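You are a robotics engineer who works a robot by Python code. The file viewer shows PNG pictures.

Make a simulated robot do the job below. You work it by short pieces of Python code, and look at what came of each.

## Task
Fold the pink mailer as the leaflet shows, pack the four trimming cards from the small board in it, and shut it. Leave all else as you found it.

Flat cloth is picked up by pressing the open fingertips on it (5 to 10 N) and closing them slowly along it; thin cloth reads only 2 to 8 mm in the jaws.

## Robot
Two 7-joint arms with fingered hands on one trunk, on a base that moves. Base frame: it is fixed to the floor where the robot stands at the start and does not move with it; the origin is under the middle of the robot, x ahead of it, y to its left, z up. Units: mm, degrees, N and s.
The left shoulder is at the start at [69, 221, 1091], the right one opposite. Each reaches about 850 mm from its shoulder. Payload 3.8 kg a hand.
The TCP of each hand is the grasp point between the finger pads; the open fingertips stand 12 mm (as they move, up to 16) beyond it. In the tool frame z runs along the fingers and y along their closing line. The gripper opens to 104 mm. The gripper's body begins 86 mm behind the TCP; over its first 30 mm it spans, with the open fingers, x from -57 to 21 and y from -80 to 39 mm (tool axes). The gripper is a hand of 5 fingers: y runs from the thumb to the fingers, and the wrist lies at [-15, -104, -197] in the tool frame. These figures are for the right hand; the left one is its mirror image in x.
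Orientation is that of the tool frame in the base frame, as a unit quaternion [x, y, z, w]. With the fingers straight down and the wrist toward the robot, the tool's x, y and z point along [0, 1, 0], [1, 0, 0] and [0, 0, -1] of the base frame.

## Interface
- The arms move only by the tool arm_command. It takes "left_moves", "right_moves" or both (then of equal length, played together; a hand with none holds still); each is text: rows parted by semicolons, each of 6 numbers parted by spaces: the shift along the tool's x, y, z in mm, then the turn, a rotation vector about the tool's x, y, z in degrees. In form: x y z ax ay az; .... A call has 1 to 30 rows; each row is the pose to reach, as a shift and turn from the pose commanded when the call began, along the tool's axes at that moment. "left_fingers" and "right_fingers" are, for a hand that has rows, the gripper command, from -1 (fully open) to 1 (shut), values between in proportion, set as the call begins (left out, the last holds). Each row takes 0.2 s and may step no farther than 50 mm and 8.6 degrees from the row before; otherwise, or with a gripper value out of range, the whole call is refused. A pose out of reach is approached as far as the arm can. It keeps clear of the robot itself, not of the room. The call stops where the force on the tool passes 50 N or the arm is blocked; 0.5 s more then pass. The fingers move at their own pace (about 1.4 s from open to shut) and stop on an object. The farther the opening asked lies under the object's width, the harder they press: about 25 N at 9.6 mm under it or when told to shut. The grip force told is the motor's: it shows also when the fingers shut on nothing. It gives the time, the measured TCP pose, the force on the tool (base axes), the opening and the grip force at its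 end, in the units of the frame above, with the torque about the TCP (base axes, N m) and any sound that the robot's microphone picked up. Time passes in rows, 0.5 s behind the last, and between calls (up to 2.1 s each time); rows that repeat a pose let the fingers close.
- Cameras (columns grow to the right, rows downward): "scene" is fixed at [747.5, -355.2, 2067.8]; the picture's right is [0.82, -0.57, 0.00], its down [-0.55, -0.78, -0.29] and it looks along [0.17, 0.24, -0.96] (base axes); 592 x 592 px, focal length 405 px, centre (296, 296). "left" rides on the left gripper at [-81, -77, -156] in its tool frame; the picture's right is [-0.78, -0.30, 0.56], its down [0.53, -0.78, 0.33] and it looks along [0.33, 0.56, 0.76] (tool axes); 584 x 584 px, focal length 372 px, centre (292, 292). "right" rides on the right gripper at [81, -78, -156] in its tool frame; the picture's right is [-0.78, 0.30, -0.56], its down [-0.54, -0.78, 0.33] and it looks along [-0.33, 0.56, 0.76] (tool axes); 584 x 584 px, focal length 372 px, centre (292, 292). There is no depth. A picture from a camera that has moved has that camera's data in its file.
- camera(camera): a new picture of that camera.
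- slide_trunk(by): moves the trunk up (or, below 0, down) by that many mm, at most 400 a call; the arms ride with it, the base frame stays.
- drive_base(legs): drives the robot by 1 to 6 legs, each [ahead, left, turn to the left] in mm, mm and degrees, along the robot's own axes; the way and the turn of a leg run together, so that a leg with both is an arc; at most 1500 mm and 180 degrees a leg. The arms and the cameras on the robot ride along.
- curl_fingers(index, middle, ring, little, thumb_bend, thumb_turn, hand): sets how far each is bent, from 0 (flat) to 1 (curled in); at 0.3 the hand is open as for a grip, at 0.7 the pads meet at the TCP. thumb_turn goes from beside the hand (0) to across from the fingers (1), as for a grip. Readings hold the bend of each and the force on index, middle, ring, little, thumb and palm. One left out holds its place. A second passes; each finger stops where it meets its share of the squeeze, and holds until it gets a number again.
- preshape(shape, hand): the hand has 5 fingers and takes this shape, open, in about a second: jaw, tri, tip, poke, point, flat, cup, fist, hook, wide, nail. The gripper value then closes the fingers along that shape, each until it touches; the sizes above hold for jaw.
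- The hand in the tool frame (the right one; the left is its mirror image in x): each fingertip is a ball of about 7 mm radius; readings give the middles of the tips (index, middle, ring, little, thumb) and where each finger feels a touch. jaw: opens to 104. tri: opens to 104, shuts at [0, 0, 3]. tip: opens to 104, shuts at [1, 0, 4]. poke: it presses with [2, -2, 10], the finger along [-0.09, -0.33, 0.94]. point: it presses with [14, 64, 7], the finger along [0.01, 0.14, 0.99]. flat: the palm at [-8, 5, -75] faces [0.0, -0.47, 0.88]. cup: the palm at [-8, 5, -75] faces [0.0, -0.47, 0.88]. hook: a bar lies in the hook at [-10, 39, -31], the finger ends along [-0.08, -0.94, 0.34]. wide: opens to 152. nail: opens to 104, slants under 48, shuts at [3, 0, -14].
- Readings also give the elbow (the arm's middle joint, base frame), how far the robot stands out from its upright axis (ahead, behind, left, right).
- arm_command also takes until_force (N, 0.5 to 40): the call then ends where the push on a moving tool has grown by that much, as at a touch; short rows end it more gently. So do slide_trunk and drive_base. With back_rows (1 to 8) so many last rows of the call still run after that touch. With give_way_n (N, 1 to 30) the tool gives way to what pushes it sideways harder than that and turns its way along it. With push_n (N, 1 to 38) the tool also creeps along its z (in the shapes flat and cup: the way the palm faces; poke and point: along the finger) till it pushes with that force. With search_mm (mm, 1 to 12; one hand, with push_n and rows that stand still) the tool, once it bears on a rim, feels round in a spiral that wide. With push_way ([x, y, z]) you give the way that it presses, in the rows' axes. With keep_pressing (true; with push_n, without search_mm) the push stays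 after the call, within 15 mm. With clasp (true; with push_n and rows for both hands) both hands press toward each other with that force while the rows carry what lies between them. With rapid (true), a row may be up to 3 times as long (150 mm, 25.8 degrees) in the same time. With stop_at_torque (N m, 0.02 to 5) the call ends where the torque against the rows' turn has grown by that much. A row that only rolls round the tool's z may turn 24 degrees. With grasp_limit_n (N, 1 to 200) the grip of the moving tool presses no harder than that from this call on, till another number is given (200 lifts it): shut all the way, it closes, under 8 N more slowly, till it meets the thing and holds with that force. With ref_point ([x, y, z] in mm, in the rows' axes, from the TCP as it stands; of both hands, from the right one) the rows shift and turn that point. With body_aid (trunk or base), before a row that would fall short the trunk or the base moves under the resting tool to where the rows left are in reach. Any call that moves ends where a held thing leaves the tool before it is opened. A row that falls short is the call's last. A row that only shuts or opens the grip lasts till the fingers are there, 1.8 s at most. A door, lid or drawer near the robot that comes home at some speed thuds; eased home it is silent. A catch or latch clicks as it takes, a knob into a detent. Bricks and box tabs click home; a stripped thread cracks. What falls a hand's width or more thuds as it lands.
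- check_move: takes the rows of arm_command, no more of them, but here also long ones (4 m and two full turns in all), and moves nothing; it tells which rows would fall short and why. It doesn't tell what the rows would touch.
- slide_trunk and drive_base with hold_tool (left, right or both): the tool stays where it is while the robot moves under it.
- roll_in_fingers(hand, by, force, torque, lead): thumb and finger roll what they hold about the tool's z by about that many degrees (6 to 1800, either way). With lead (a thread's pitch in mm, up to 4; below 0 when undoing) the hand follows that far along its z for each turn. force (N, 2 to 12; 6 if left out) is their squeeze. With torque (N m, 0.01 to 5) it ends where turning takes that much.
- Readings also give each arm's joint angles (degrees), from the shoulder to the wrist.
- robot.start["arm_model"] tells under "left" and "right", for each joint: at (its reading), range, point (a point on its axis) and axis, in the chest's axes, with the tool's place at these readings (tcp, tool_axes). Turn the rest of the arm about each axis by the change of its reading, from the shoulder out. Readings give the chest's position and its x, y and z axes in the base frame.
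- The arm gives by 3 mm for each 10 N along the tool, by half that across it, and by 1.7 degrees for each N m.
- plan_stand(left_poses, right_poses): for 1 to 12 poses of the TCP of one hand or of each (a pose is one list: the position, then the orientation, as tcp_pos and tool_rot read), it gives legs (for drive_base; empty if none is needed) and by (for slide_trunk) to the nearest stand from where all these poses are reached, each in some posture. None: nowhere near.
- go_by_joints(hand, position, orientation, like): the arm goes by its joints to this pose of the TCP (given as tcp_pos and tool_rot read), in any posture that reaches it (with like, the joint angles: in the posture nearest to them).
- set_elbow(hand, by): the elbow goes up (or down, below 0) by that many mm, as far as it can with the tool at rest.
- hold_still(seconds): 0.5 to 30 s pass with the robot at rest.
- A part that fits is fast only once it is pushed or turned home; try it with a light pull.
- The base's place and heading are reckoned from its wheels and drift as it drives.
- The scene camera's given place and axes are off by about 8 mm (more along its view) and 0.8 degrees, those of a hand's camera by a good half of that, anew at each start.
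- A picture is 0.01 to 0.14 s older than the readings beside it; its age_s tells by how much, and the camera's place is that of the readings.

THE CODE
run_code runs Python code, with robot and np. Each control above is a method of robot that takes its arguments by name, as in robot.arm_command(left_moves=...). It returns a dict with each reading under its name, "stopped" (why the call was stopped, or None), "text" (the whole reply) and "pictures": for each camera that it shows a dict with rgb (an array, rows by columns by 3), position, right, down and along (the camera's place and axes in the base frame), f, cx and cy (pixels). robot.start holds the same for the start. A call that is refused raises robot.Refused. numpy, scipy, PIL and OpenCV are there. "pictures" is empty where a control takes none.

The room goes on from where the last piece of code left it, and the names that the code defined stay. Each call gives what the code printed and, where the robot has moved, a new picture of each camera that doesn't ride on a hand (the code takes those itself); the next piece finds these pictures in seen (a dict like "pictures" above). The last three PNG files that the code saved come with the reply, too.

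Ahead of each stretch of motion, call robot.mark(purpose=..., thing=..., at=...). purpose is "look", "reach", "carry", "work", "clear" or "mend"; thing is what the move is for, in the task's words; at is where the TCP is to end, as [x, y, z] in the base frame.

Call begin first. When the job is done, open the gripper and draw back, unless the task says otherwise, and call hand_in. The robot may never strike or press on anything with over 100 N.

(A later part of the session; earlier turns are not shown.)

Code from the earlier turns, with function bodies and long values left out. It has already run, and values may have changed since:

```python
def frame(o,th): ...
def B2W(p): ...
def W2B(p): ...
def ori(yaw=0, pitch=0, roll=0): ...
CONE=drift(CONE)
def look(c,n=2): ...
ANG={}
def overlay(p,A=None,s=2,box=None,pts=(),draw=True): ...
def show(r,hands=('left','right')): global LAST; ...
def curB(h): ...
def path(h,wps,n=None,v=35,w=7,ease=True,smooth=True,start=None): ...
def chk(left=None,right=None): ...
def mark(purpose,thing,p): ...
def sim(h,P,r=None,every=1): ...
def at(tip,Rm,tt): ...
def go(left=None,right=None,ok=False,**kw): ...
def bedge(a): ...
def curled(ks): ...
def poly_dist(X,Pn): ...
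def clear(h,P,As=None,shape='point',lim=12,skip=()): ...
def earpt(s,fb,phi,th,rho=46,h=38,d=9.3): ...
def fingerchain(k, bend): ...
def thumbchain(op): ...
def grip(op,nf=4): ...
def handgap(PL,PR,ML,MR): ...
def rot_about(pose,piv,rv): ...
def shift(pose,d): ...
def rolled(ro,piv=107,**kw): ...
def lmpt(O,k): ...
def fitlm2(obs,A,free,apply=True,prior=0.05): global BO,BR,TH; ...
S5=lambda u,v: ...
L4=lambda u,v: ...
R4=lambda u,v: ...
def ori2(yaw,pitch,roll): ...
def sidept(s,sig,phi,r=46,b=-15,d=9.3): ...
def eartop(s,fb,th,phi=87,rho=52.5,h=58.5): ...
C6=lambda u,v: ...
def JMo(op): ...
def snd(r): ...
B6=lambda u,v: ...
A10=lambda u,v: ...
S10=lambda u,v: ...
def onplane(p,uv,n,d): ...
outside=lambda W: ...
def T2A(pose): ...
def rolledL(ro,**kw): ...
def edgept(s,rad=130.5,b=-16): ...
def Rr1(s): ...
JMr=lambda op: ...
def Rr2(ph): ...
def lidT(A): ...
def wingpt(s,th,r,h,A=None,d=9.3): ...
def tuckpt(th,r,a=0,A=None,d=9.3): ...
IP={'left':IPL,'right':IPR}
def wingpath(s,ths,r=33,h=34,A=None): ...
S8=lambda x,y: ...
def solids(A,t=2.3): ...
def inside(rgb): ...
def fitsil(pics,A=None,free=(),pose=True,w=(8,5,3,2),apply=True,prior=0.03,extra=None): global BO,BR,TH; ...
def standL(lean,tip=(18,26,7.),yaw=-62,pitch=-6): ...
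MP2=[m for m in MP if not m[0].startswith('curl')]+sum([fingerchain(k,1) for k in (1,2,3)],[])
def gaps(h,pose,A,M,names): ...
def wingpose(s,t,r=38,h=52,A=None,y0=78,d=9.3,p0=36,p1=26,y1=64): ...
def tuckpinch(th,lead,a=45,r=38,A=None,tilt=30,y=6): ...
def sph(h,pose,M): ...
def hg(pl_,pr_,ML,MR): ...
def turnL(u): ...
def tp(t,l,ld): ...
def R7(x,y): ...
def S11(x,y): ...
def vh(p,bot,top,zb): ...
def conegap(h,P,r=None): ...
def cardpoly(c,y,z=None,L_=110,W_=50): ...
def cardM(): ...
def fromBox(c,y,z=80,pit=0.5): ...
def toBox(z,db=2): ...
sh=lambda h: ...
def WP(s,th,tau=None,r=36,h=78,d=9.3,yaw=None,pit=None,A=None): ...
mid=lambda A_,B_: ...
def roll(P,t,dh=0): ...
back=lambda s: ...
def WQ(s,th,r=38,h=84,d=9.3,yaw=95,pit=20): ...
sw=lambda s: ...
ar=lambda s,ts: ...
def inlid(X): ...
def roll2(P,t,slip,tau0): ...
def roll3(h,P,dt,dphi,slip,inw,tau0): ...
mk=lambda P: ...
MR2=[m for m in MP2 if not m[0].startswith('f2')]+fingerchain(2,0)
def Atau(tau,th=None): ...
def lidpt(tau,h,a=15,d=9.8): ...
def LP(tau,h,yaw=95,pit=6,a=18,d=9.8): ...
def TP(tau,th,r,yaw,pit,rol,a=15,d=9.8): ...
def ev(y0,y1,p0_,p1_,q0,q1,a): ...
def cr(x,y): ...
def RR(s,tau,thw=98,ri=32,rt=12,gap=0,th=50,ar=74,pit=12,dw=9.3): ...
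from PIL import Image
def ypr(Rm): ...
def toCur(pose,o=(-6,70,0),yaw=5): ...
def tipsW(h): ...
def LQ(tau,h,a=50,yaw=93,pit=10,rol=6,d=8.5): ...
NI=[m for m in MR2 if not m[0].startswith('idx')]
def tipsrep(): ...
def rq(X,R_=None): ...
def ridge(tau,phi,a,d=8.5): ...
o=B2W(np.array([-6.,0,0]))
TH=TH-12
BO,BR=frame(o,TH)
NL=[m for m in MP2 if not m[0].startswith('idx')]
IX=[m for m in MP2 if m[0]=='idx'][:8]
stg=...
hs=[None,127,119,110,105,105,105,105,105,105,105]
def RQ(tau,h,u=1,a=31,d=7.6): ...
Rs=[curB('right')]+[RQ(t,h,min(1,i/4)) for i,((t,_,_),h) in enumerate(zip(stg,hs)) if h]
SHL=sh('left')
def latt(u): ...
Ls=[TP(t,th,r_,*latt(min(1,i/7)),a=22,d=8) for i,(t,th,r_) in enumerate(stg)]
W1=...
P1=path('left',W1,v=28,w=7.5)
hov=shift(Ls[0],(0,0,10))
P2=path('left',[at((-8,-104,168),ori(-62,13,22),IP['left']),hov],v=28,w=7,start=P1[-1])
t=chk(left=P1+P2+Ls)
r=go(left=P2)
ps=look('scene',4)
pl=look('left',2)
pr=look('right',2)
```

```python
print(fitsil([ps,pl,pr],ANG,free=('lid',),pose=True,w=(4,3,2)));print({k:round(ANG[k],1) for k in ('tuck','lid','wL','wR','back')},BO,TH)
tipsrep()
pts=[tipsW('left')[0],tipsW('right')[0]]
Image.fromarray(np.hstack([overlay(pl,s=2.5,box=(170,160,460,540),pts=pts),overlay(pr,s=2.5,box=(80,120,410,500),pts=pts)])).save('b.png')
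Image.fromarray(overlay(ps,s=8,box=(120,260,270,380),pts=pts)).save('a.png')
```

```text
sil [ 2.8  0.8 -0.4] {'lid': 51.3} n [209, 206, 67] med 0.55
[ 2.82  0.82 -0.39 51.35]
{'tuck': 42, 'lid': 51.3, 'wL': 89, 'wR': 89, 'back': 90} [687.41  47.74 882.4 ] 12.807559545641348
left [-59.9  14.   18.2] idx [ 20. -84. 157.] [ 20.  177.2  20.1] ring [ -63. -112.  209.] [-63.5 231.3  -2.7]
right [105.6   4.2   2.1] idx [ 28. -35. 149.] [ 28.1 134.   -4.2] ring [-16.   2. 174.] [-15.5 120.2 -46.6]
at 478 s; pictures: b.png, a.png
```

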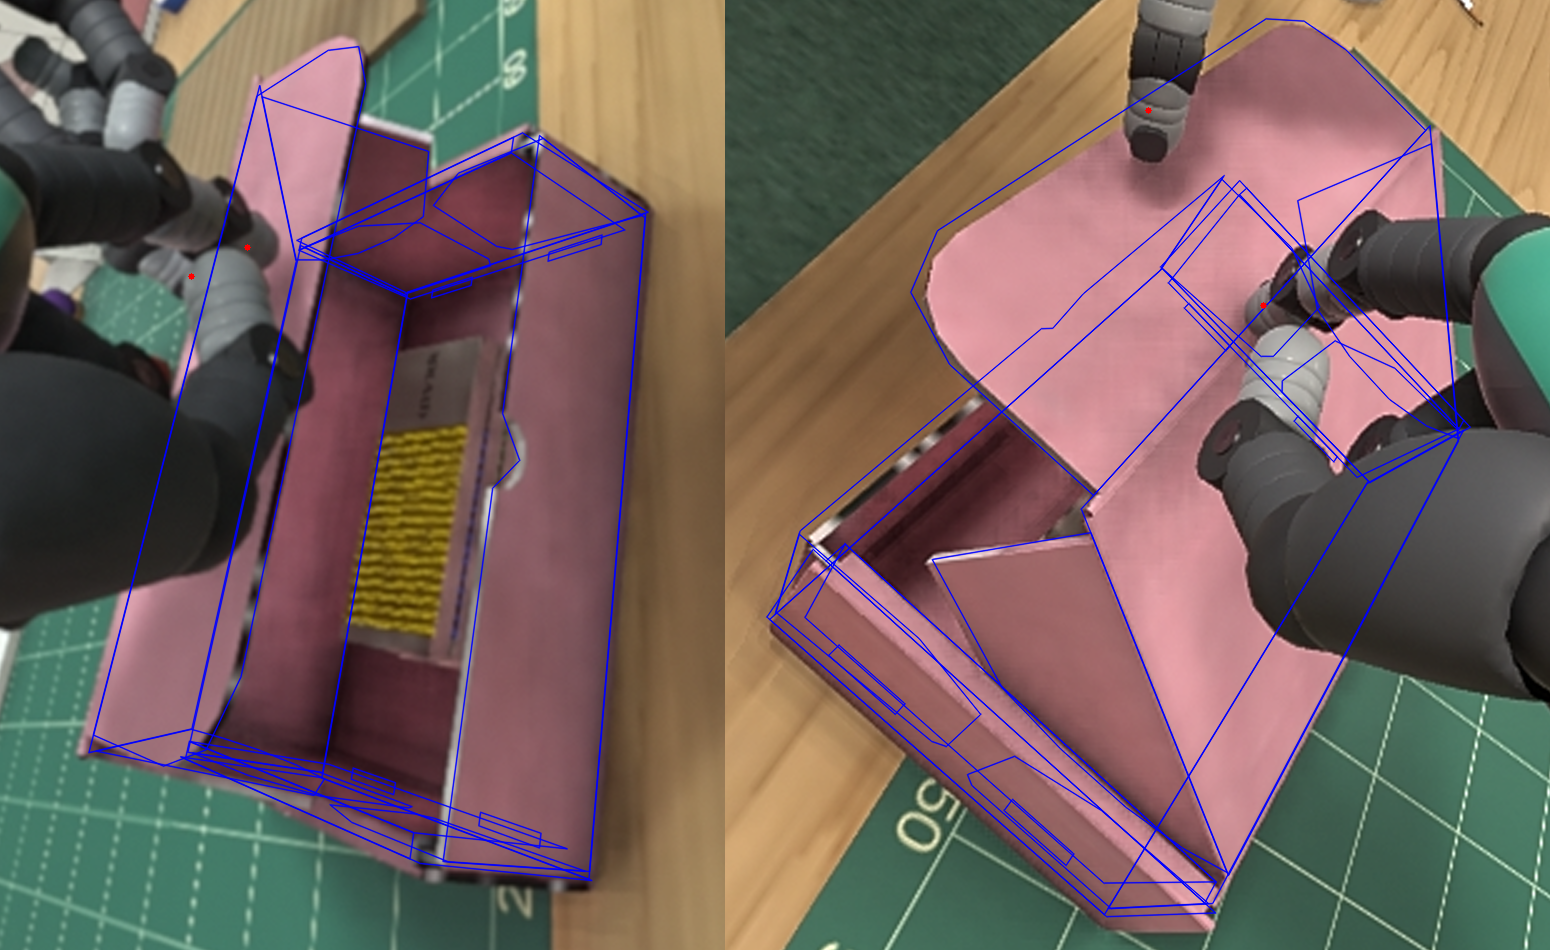

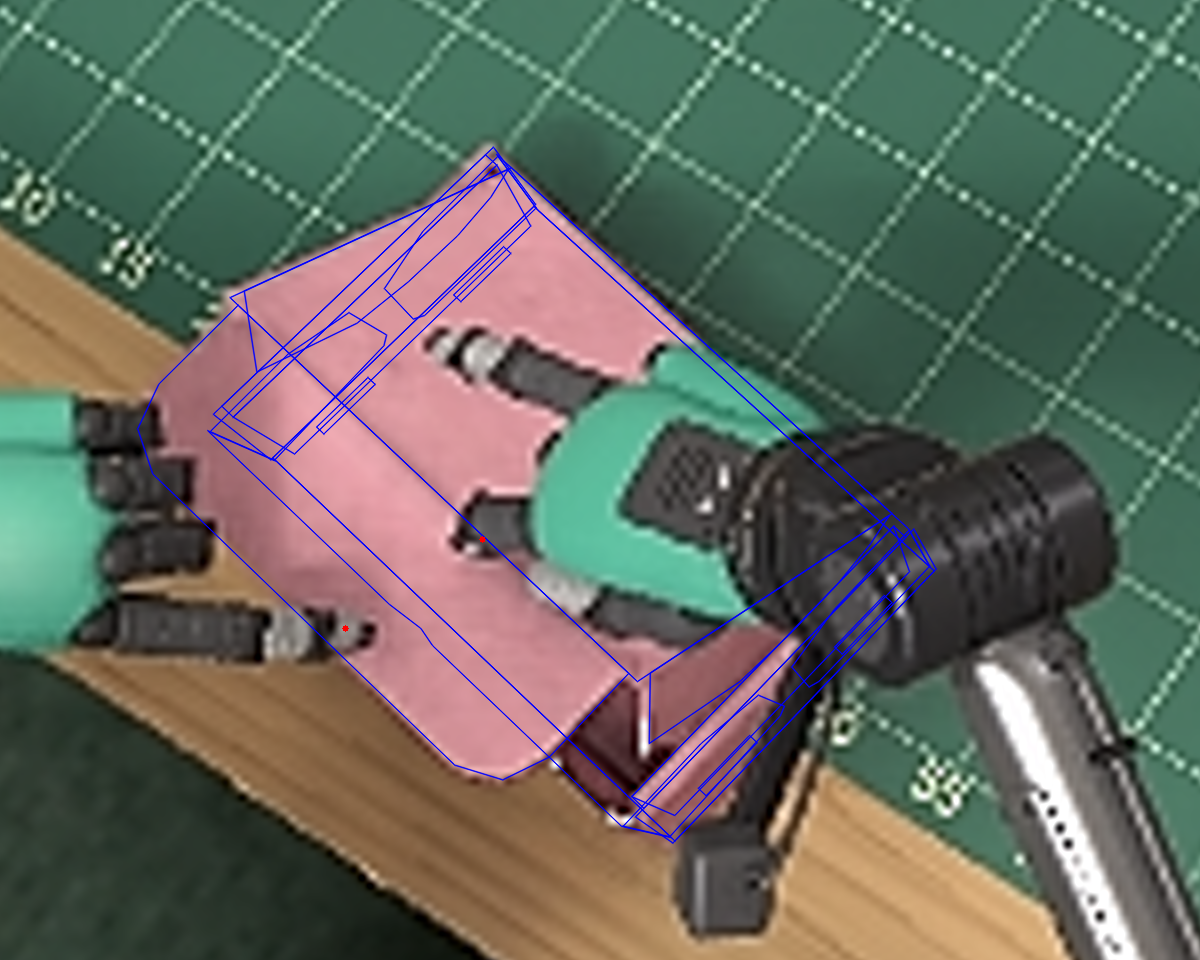

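```python
stg=[(52,42,46.5),(52,52,46),(52.5,62,45.5),(53,72,45),(54,82,44.5),(55,91,44),(57,98,43),(60,103,42),(64,104,40),(68,104,38),(71,103,35)]
Ls=[TP(t,th,r_,*latt(min(1,i/7)),a=20,d=7.8) for i,(t,th,r_) in enumerate(stg)]
def RQ(tau,h,u=1,a=28,d=7.0): return at(lidpt(tau,h,a,d),ori(105-14*u,4+5*u,2+10*u),IP['right'])
Rs=[curB('right'),at(ridge(52,14,28,7.2),ori(102,5,4.5),IP['right'])]+[RQ(t,h,min(1,(i+2)/4)) for i,((t,_,_),h) in enumerate(zip(stg[2:],[122,113,106]+[106]*6))]
print([(p+Rm@IP['right']).round(1).tolist() for p,Rm in Rs[:5]])
t=chk(left=Ls,right=Rs);assert 'every row' in t
mark('work','tuck flap of the pink mailer',Ls[-1][0])
r=go(left=Ls[:5],right=Rs[:5],until_force=7)
ps=look('scene',4);pl=look('left',2);pr=look('right',2)
ANG.update(lid=54,tuck=82);tipsrep()
Image.fromarray(overlay(ps,s=8,box=(120,260,270,380))).save('a.png')
Image.fromarray(np.hstack([overlay(pl,s=1.6),overlay(pr,s=1.6)])).save('b.png')
```

```text
[[29.4, -36.4, 148.7], [28.0, -32.1, 148.8], [28.0, -25.5, 142.3], [28.0, -19.0, 136.1], [28.0, -14.6, 130.5]]
check: every row is in reach
left fingertips at the last pose, as now bent (base frame): [[626.0, 12.0, 952.0], [561.0, 67.0, 988.0], [563.0, 81.0, 997.0], [567.0, 90.0, 1006.0], [589.0, 25.0, 964.0]]
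right fingertips at the last pose, as now bent (base frame): [[664.0, 15.0, 986.0], [717.0, -52.0, 1026.0], [706.0, 58.0, 1005.0], [745.0, -48.0, 1029.0], [674.0, -20.0, 1008.0]]
t 480.3 stopped: None
  > left joints allow a turn about the tool's z of: [280.0, -90.0]
  > right joints allow a turn about the tool's z of: [180.0, -150.0]
  > left_touch: [[-13.1, 66.0, 4.5], -, -, -, -]
 left: tcp [ -36.6 -100.    98.3] ypr [-56.1  17.1  20.2] F [ 0.1 -0.8  2.6] open 0.0 ff [2.3, 0.0, 0.0, 0.1, 0.1, 0.0] elbow [-332. -489.  192.] q [ 26.  51. -48. 135.  47. -46. -17.]
 right: tcp [ 88.7   0.7 118. ] ypr [91.   8.5 12. ] F [ 0.7  0.4 -0.1] open 26.7 ff [0.0, 0.1, 0.0, 0.1, 0.0, 0.0] elbow [ 491. -123.  257.] q [ 39.  61. -40. 111. 102. -64. -33.]
left [-56.1  17.1  20.2] idx [ 22. -76. 113.] [ 22.3 145.4  43.3] ring [ -61. -114.  160.] [-61.4 203.6  28. ]
right [91.   8.5 12. ] idx [ 27. -14. 130.] [ 26.8 104.9  -7.2] ring [ -5.  36. 149.] [ -5.3  75.2 -51.6]
at 480 s; pictures: scene, a.png, b.png
```

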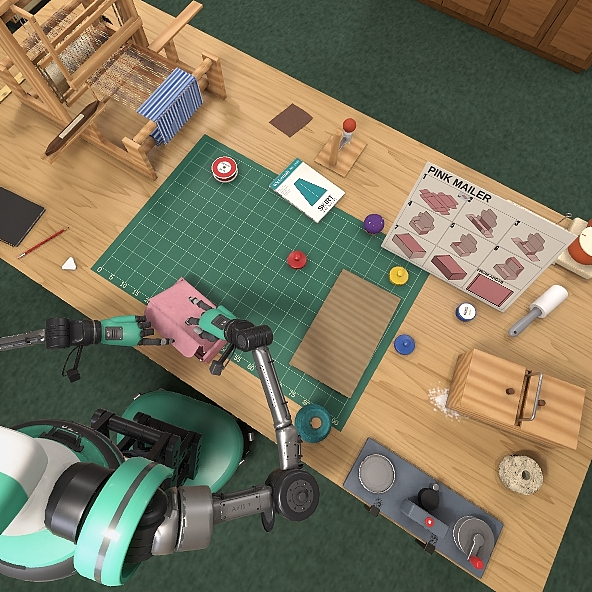

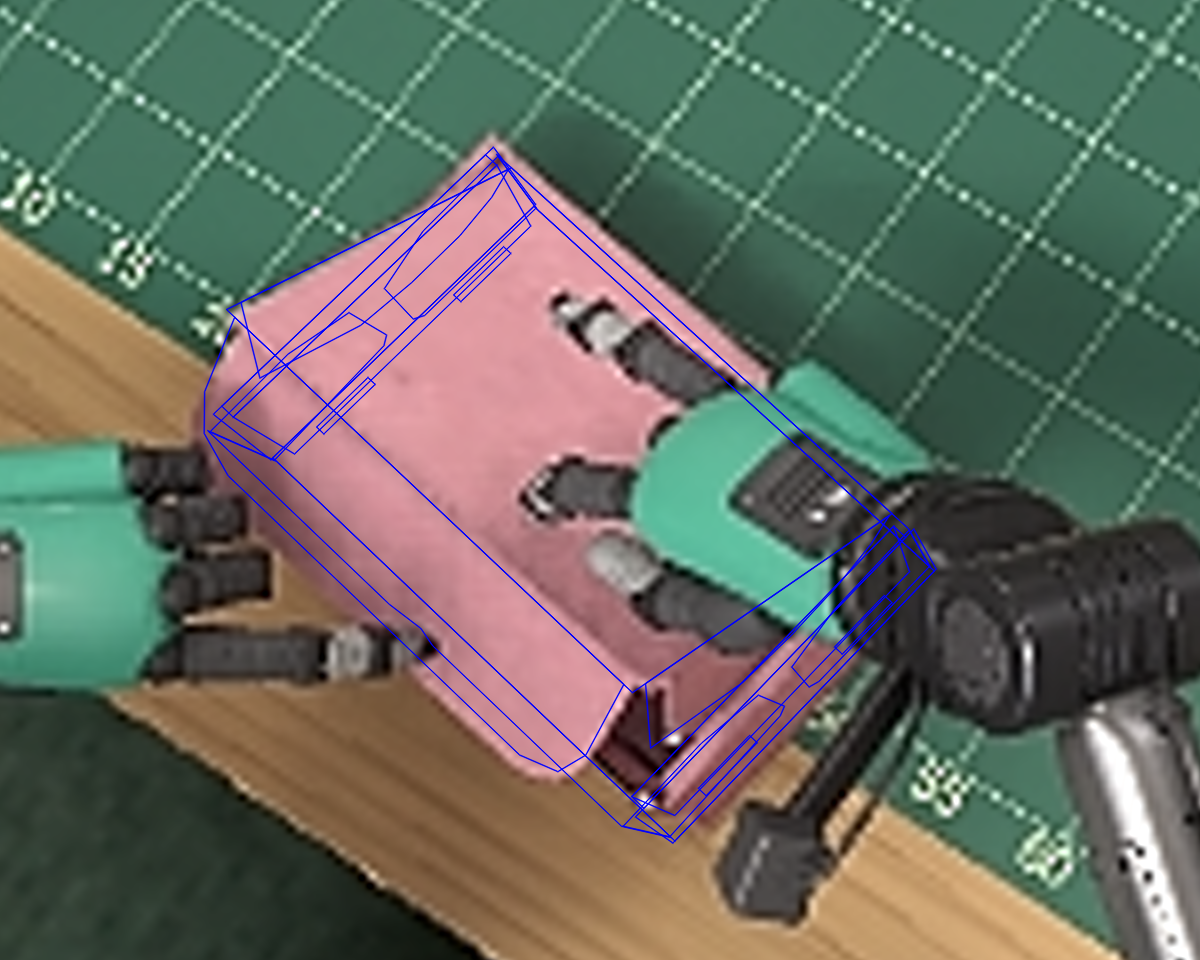

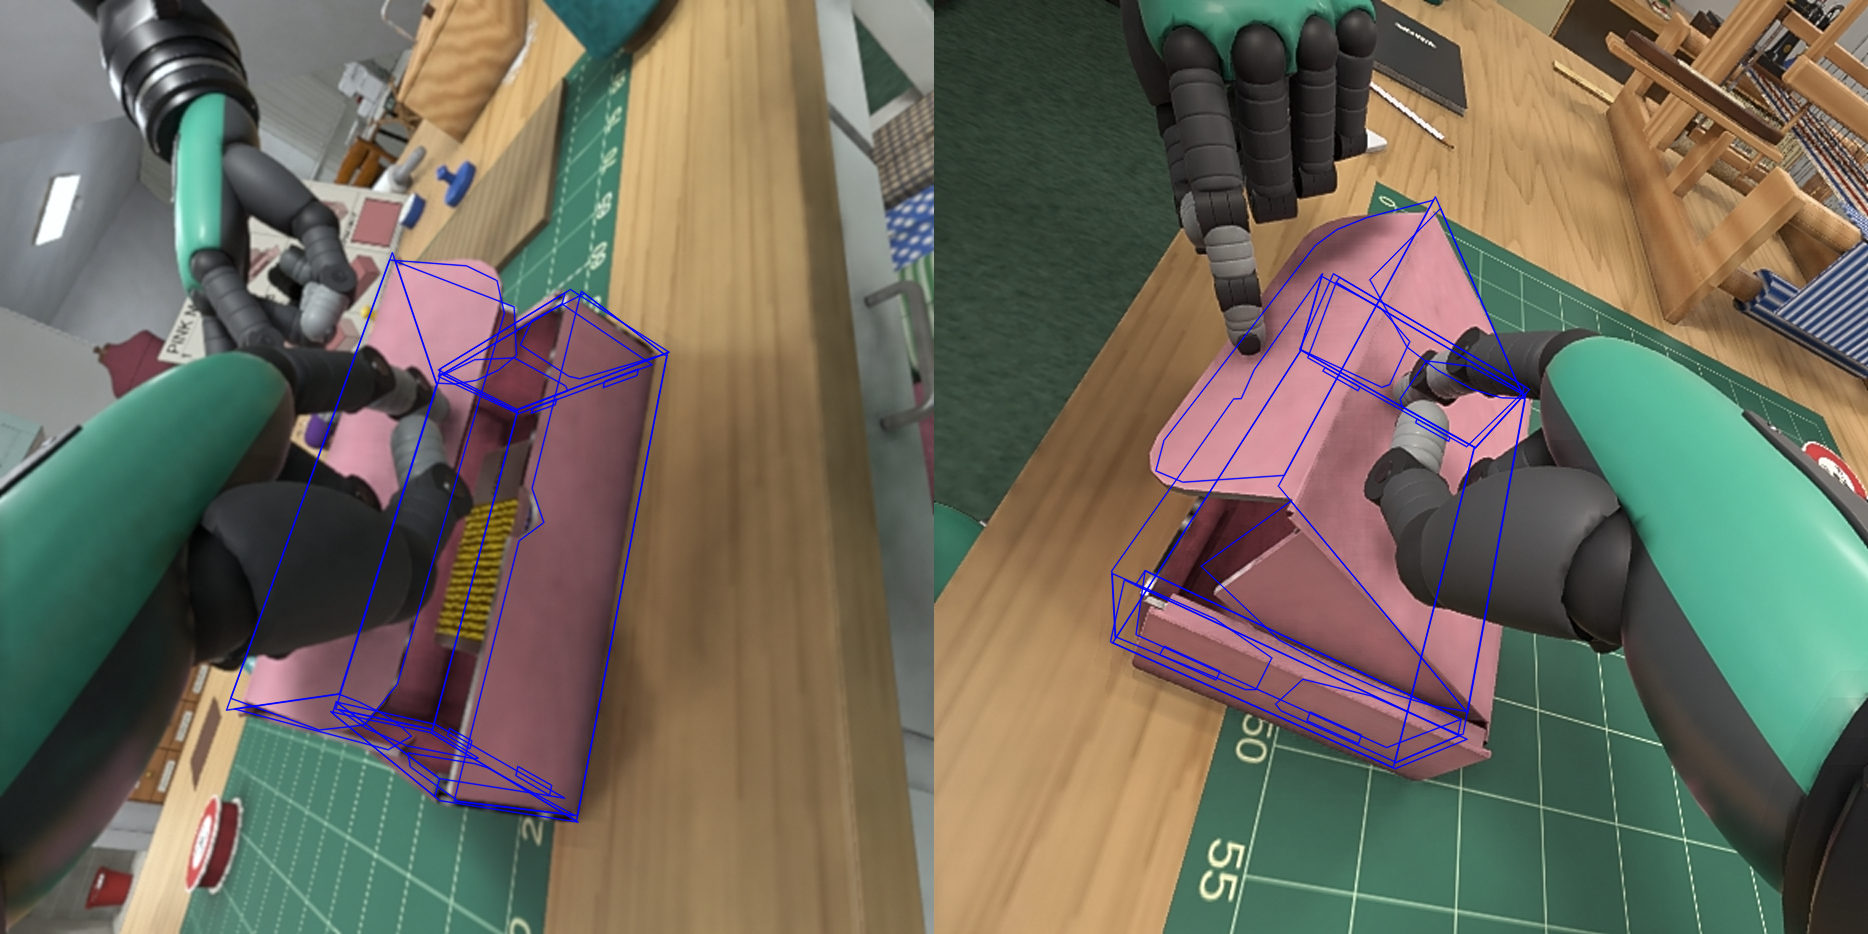

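```python
Bo,To=BO.copy(),TH
o=B2W(np.array([2.,7,0]));TH=TH+2;BO,BR=frame(o,TH);ANG.update(lid=58,tuck=68)
print(fitsil([ps,pl,pr],ANG,free=('lid','tuck'),pose=True,w=(5,3,2)));print({k:round(ANG[k],1) for k in ('tuck','lid','wL','wR','back')},BO,TH)
tipsrep()
pts=[tipsW('left')[0],tipsW('right')[0]]
Image.fromarray(np.hstack([overlay(pl,s=2.5,box=(130,140,440,530),pts=pts),overlay(pr,s=2.5,box=(90,110,420,500),pts=pts)])).save('b.png')
Image.fromarray(overlay(ps,s=8,box=(120,260,270,380),pts=pts)).save('a.png')
```

```text
sil [-2.7 -0.   0.1] {'lid': 57.9, 'tuck': 71.6} n [187, 199, 110] med 0.58
[-2.7  -0.01  0.08 57.89 71.58]
{'tuck': 71.6, 'lid': 57.9, 'wL': 89, 'wR': 89, 'back': 90} [693.98  49.95 882.4 ] 14.891859248415214
left [-58.1  17.1  20.2] idx [ 20. -84. 113.] [ 20.  154.5  37.4] ring [ -65. -119.  160.] [-65.1 208.9  16.6]
right [88.9  8.5 12. ] idx [ 27. -22. 130.] [ 26.8 110.9 -10.1] ring [ -4.  30. 149.] [ -3.6  77.3 -53. ]
at 480 s; pictures: b.png, a.png
```

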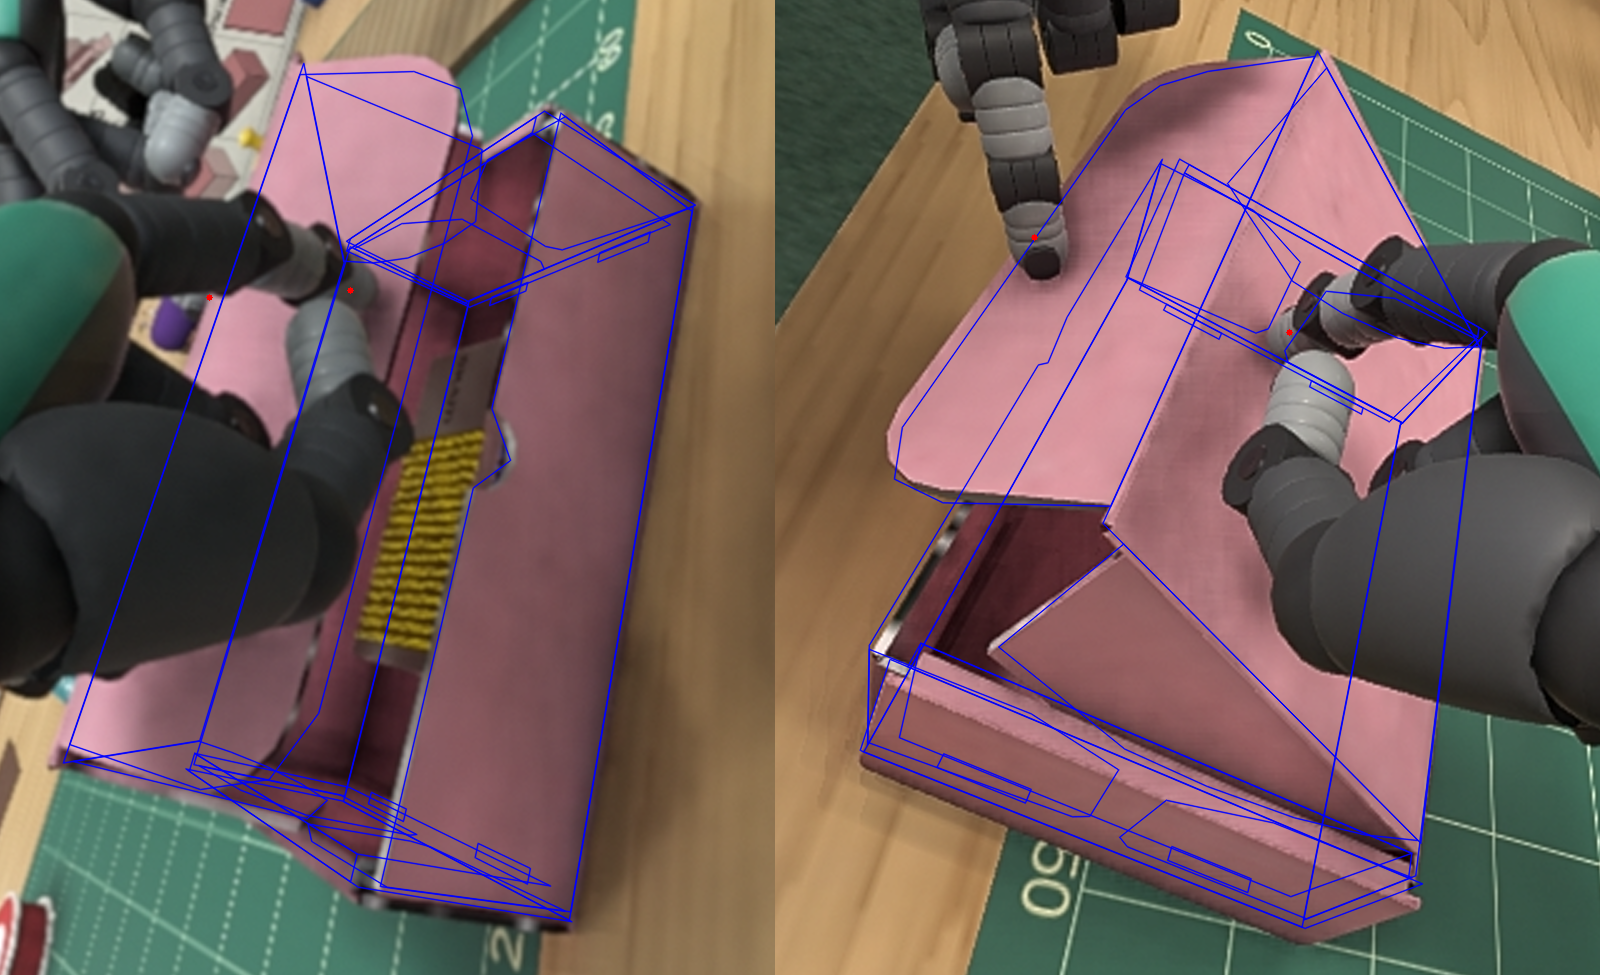

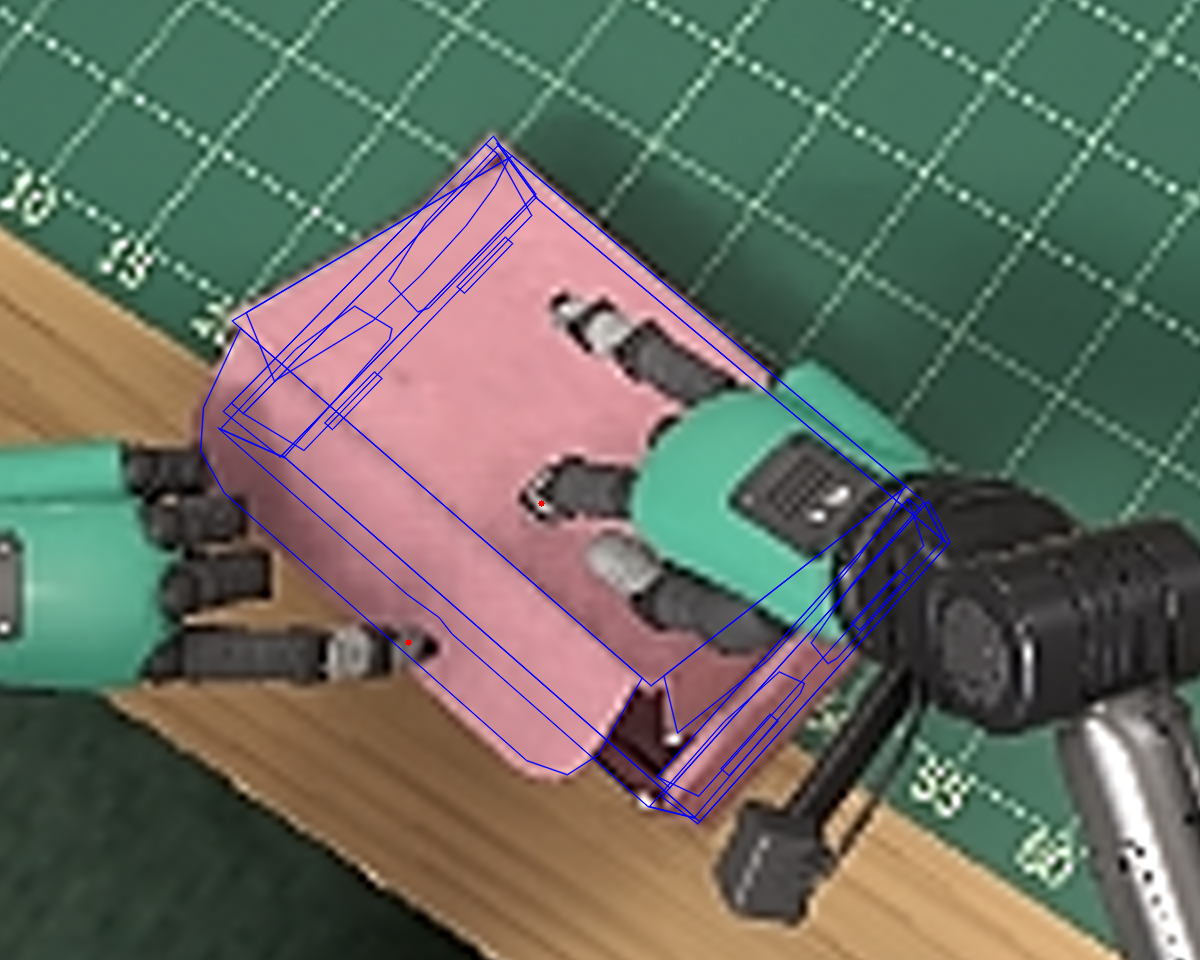

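```python
ANG.update(lid=57.7,tuck=66.5)
RB=ori(99,5,12)
W=[at((25,25,116),ori(93,7,12),IP['right']),at((22,76,86),RB,IP['right']),at((20,84,60),RB,IP['right']),at((20,74.5,51),RB,IP['right'])]
P=path('right',W,v=27);print(len(P))
clear('right',P,ANG,MR2,lim=9);print(gaps('right',W[-1],ANG,NI,('lid','back','sR','tR')));conegap('right',P);sim('right',P,every=3)
t=chk(right=P);assert 'every row' in t
mark('reach','back wall of the pink mailer, as a stop',W[-1][0])
r=go(right=P)
ps=look('scene',2);pl=look('left',2);pr=look('right',2)
print(r['left_finger forces']);tipsrep()
Image.fromarray(overlay(ps,s=8,box=(120,240,290,380))).save('a.png')
Image.fromarray(np.hstack([overlay(pl,s=1.6),overlay(pr,s=1.6)])).save('b.png')
```

```text
8
1 [ 88.   7. 115.] low idxT 123 ['lid:idxT 9']
2 [ 87.  25. 111.] low idxT 118 []
3 [ 86.  44. 105.] low idxT 111 []
4 [84. 68. 97.] low idxT 102 []
5 [82. 90. 87.] low idxT 91 []
6 [ 81. 102.  73.] low idxT 77 []
7 [ 79. 107.  55.] low idxT 58 ['back:idxT 8', 'lid:idxT 8']
8 [79. 98. 43.] low idxT 46 ['back:idxT -1', 'lid:idx 1']
{'lid': (8, 'th', 68), 'back': (8, 'th', 68), 'sR': (16, 'th', 76), 'tR': (17, 'th', 76)}
cone gap [92, 83, 76, 72, 72, 75, 75, 71]
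1 [ 88.   7. 115.] 0.0 [ 41.  58. -41. 106. 102. -67. -36.] elbow [ 474. -142.  251.] d 422
4 [84. 68. 97.] 0.0 [ 50.  46. -44.  85. 101. -78. -47.] elbow [ 420. -110.  242.] d 497
7 [ 79. 107.  55.] 0.0 [ 55.  37. -48.  66.  99. -81. -60.] elbow [372. -93. 238.] d 552
8 [79. 98. 43.] 0.0 [ 53.  38. -48.  68.  99. -80. -60.] elbow [378. -98. 232.] d 547
check: every row is in reach
right fingertips at the last pose, as now bent (base frame): [[772.0, 51.0, 934.0], [834.0, -3.0, 978.0], [805.0, 101.0, 950.0], [861.0, 6.0, 981.0], [787.0, 20.0, 958.0]]
t 482.4 stopped: None
  > right joints allow a turn about the tool's z of: [210.0, -50.0]
  > left_touch: [[-10.6, 66.0, 6.4], -, -, -, -]
 right: tcp [78.  99.1 42.8] ypr [98.9  4.9 11.9] F [0.1 0.2 0.4] open 26.7 ff [0.2, 0.0, 0.0, 0.1, 0.0, 0.1] elbow [381. -96. 229.] q [ 52.  38. -46.  69.  98. -80. -59.]
[2.2, 0.0, 0.0, 0.0, 0.1, 0.0]
left [-57.9  17.1  20.2] idx [ 18. -84. 111.] [ 18.2 153.8  39.5] ring [ -65. -119.  160.] [-65.4 208.9  17.2]
right [98.9  4.9 11.9] idx [18. 76. 51.] [ 18.1 -14.1   5. ] ring [-22. 121.  67.] [-21.8 -43.3 -33.1]
at 482 s; pictures: scene, a.png, b.png
```

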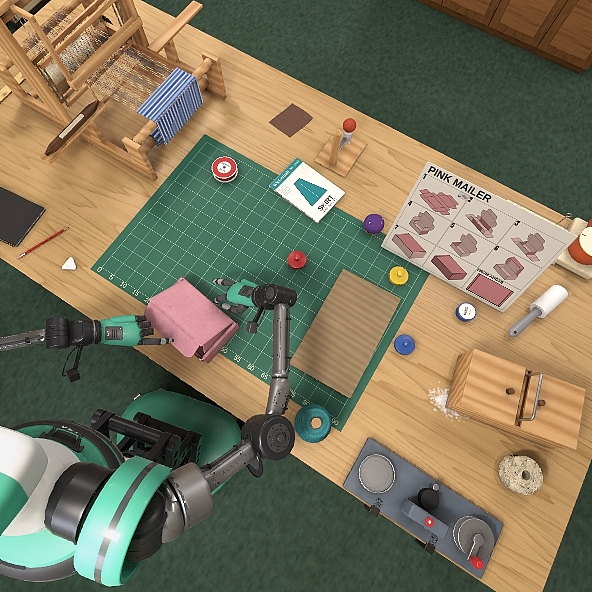

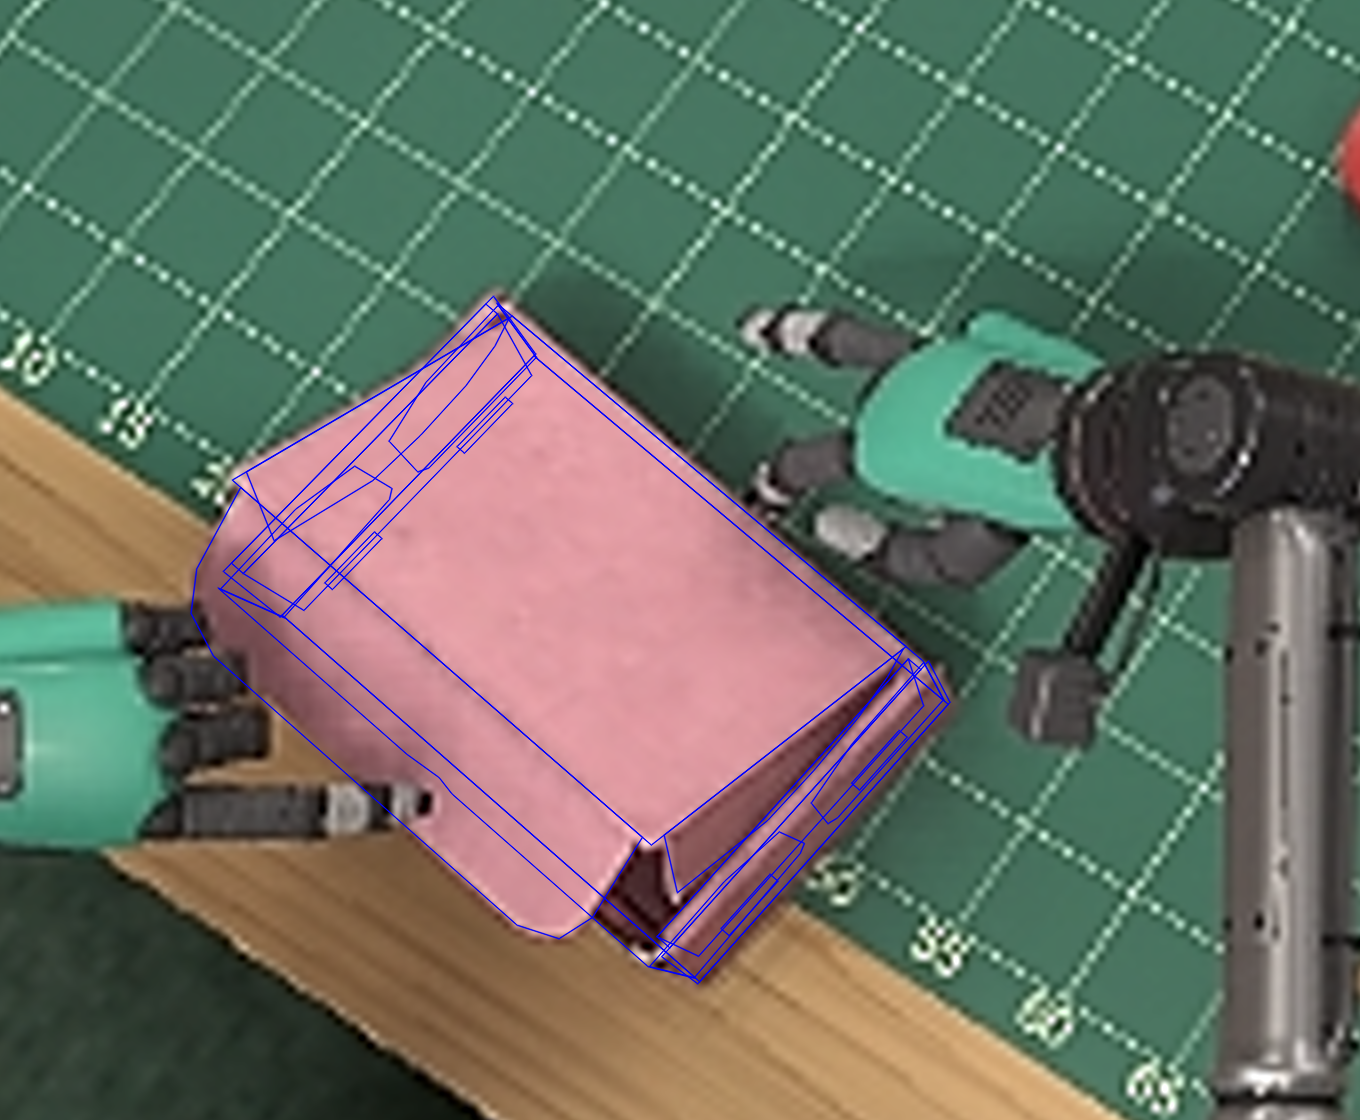

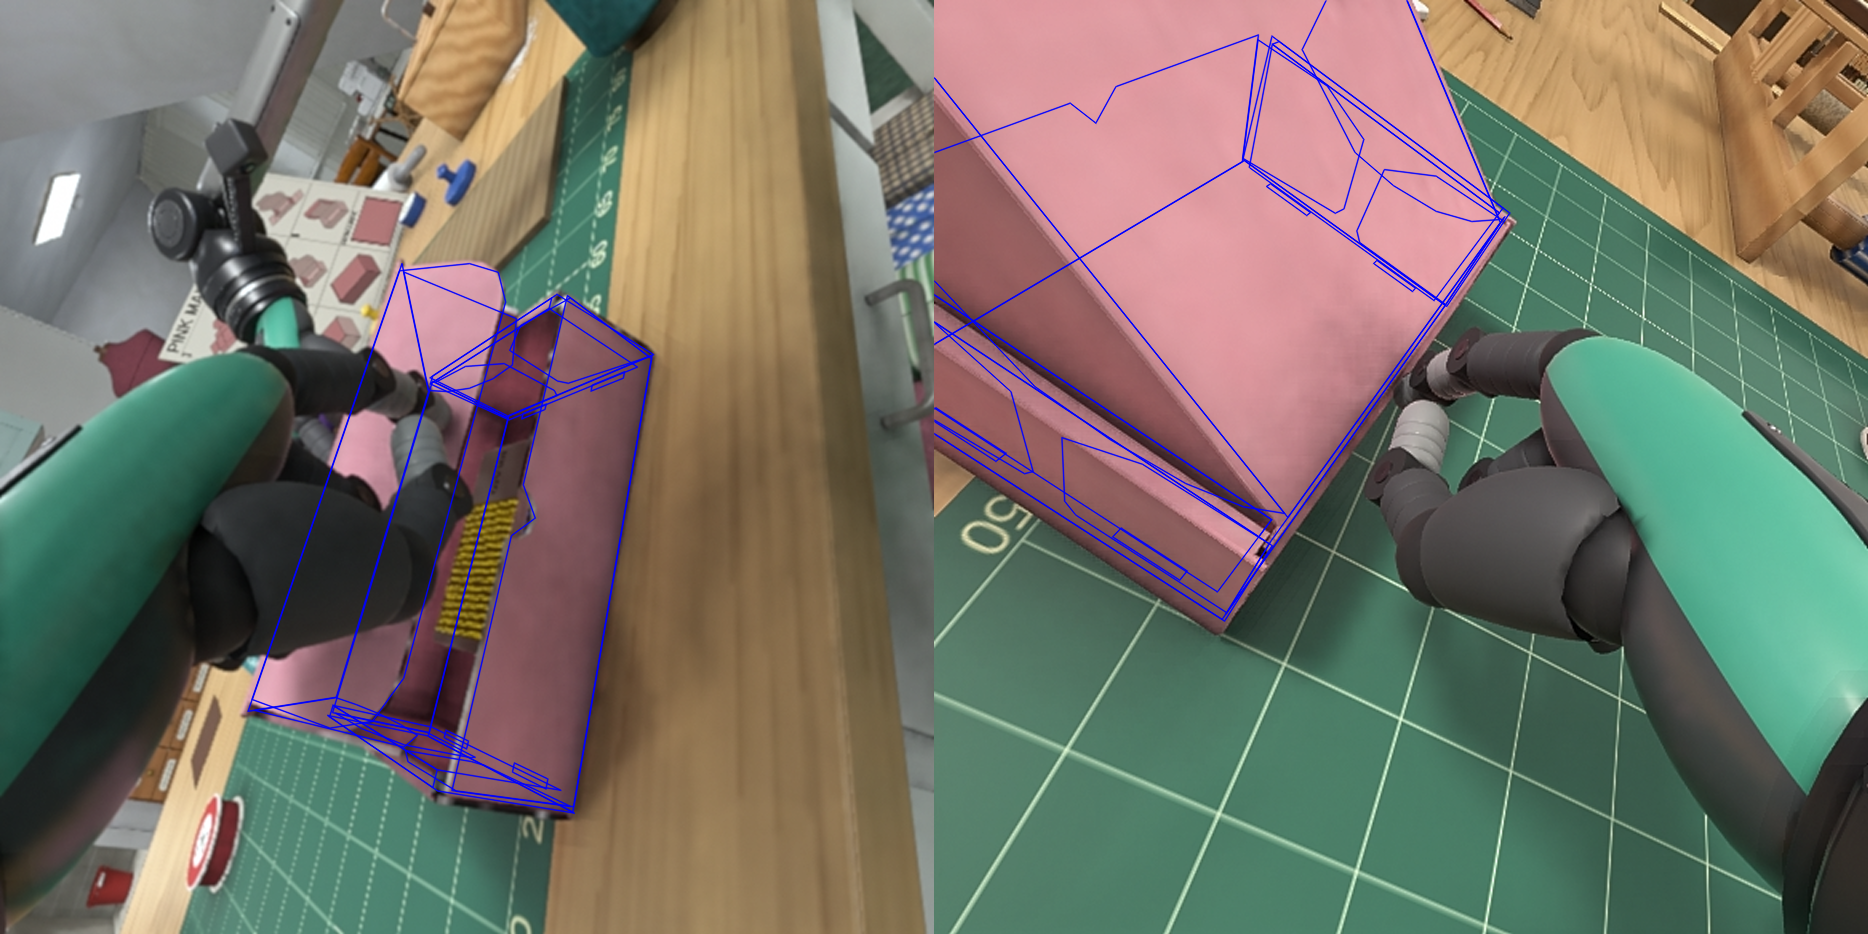

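```python
stg=[(58.3,75,44.5),(59,83,44),(60,91,43.5),(61,98,42.5),(62,103,41.5)]
Ls=[TP(t,th,r_,-57+i,17+0.4*i,20+0.5*i,a=19,d=7.8) for i,(t,th,r_) in enumerate(stg)]
print([(p+Rm@IP['left']).round(1).tolist() for p,Rm in Ls])
t=chk(left=Ls);assert 'every row' in t
mark('work','tuck flap of the pink mailer',TP(71,103,35,-52,19,22,a=19)[0])
r=go(left=Ls,until_force=8)
ps=look('scene',3);pl=look('left',2);pr=look('right',2)
ANG.update(lid=62,tuck=99);print(r['right_finger forces']);tipsrep()
Image.fromarray(overlay(ps,s=8,box=(120,240,290,380))).save('a.png')
Image.fromarray(np.hstack([overlay(pl,s=1.6),overlay(pr,s=1.6)])).save('b.png')
```

```text
[[19.0, -80.9, 105.7], [19.0, -77.2, 99.3], [19.0, -73.1, 93.0], [19.0, -68.8, 88.4], [19.0, -65.6, 85.2]]
check: every row is in reach
left fingertips at the last pose, as now bent (base frame): [[635.0, 14.0, 967.0], [569.0, 67.0, 1004.0], [571.0, 81.0, 1012.0], [575.0, 90.0, 1021.0], [597.0, 26.0, 979.0]]
t 484.1 stopped: None
  > left joints allow a turn about the tool's z of: [280.0, -60.0]
  > left_touch: [[-11.2, 70.9, 3.5], -, -, -, -]
  > right_touch: [[17.2, 67.4, 5.1], -, -, -, -]
 left: tcp [-35.8 -93.5  71.3] ypr [-53.8  18.9  22. ] F [ 0.4 -3.2  2.6] open 0.1 ff [4.0, 0.0, 0.0, 0.0, 0.0, 0.0] elbow [-332. -496.  172.] q [ 20.  47. -49. 132.  34. -42. -13.]
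[2.5, 0.0, 0.0, 0.0, 0.0, 0.1]
left [-53.8  18.9  22. ] idx [ 22. -67.  88.] [ 21.7 130.6  40.6] ring [ -60. -112.  132.] [-60.2 190.1  22.7]
right [98.5  4.8 11.9] idx [19. 79. 51.] [ 18.6 -16.1   4.6] ring [-22. 122.  68.] [-21.9 -46.5 -30.6]
at 484 s; pictures: scene, a.png, b.png
```

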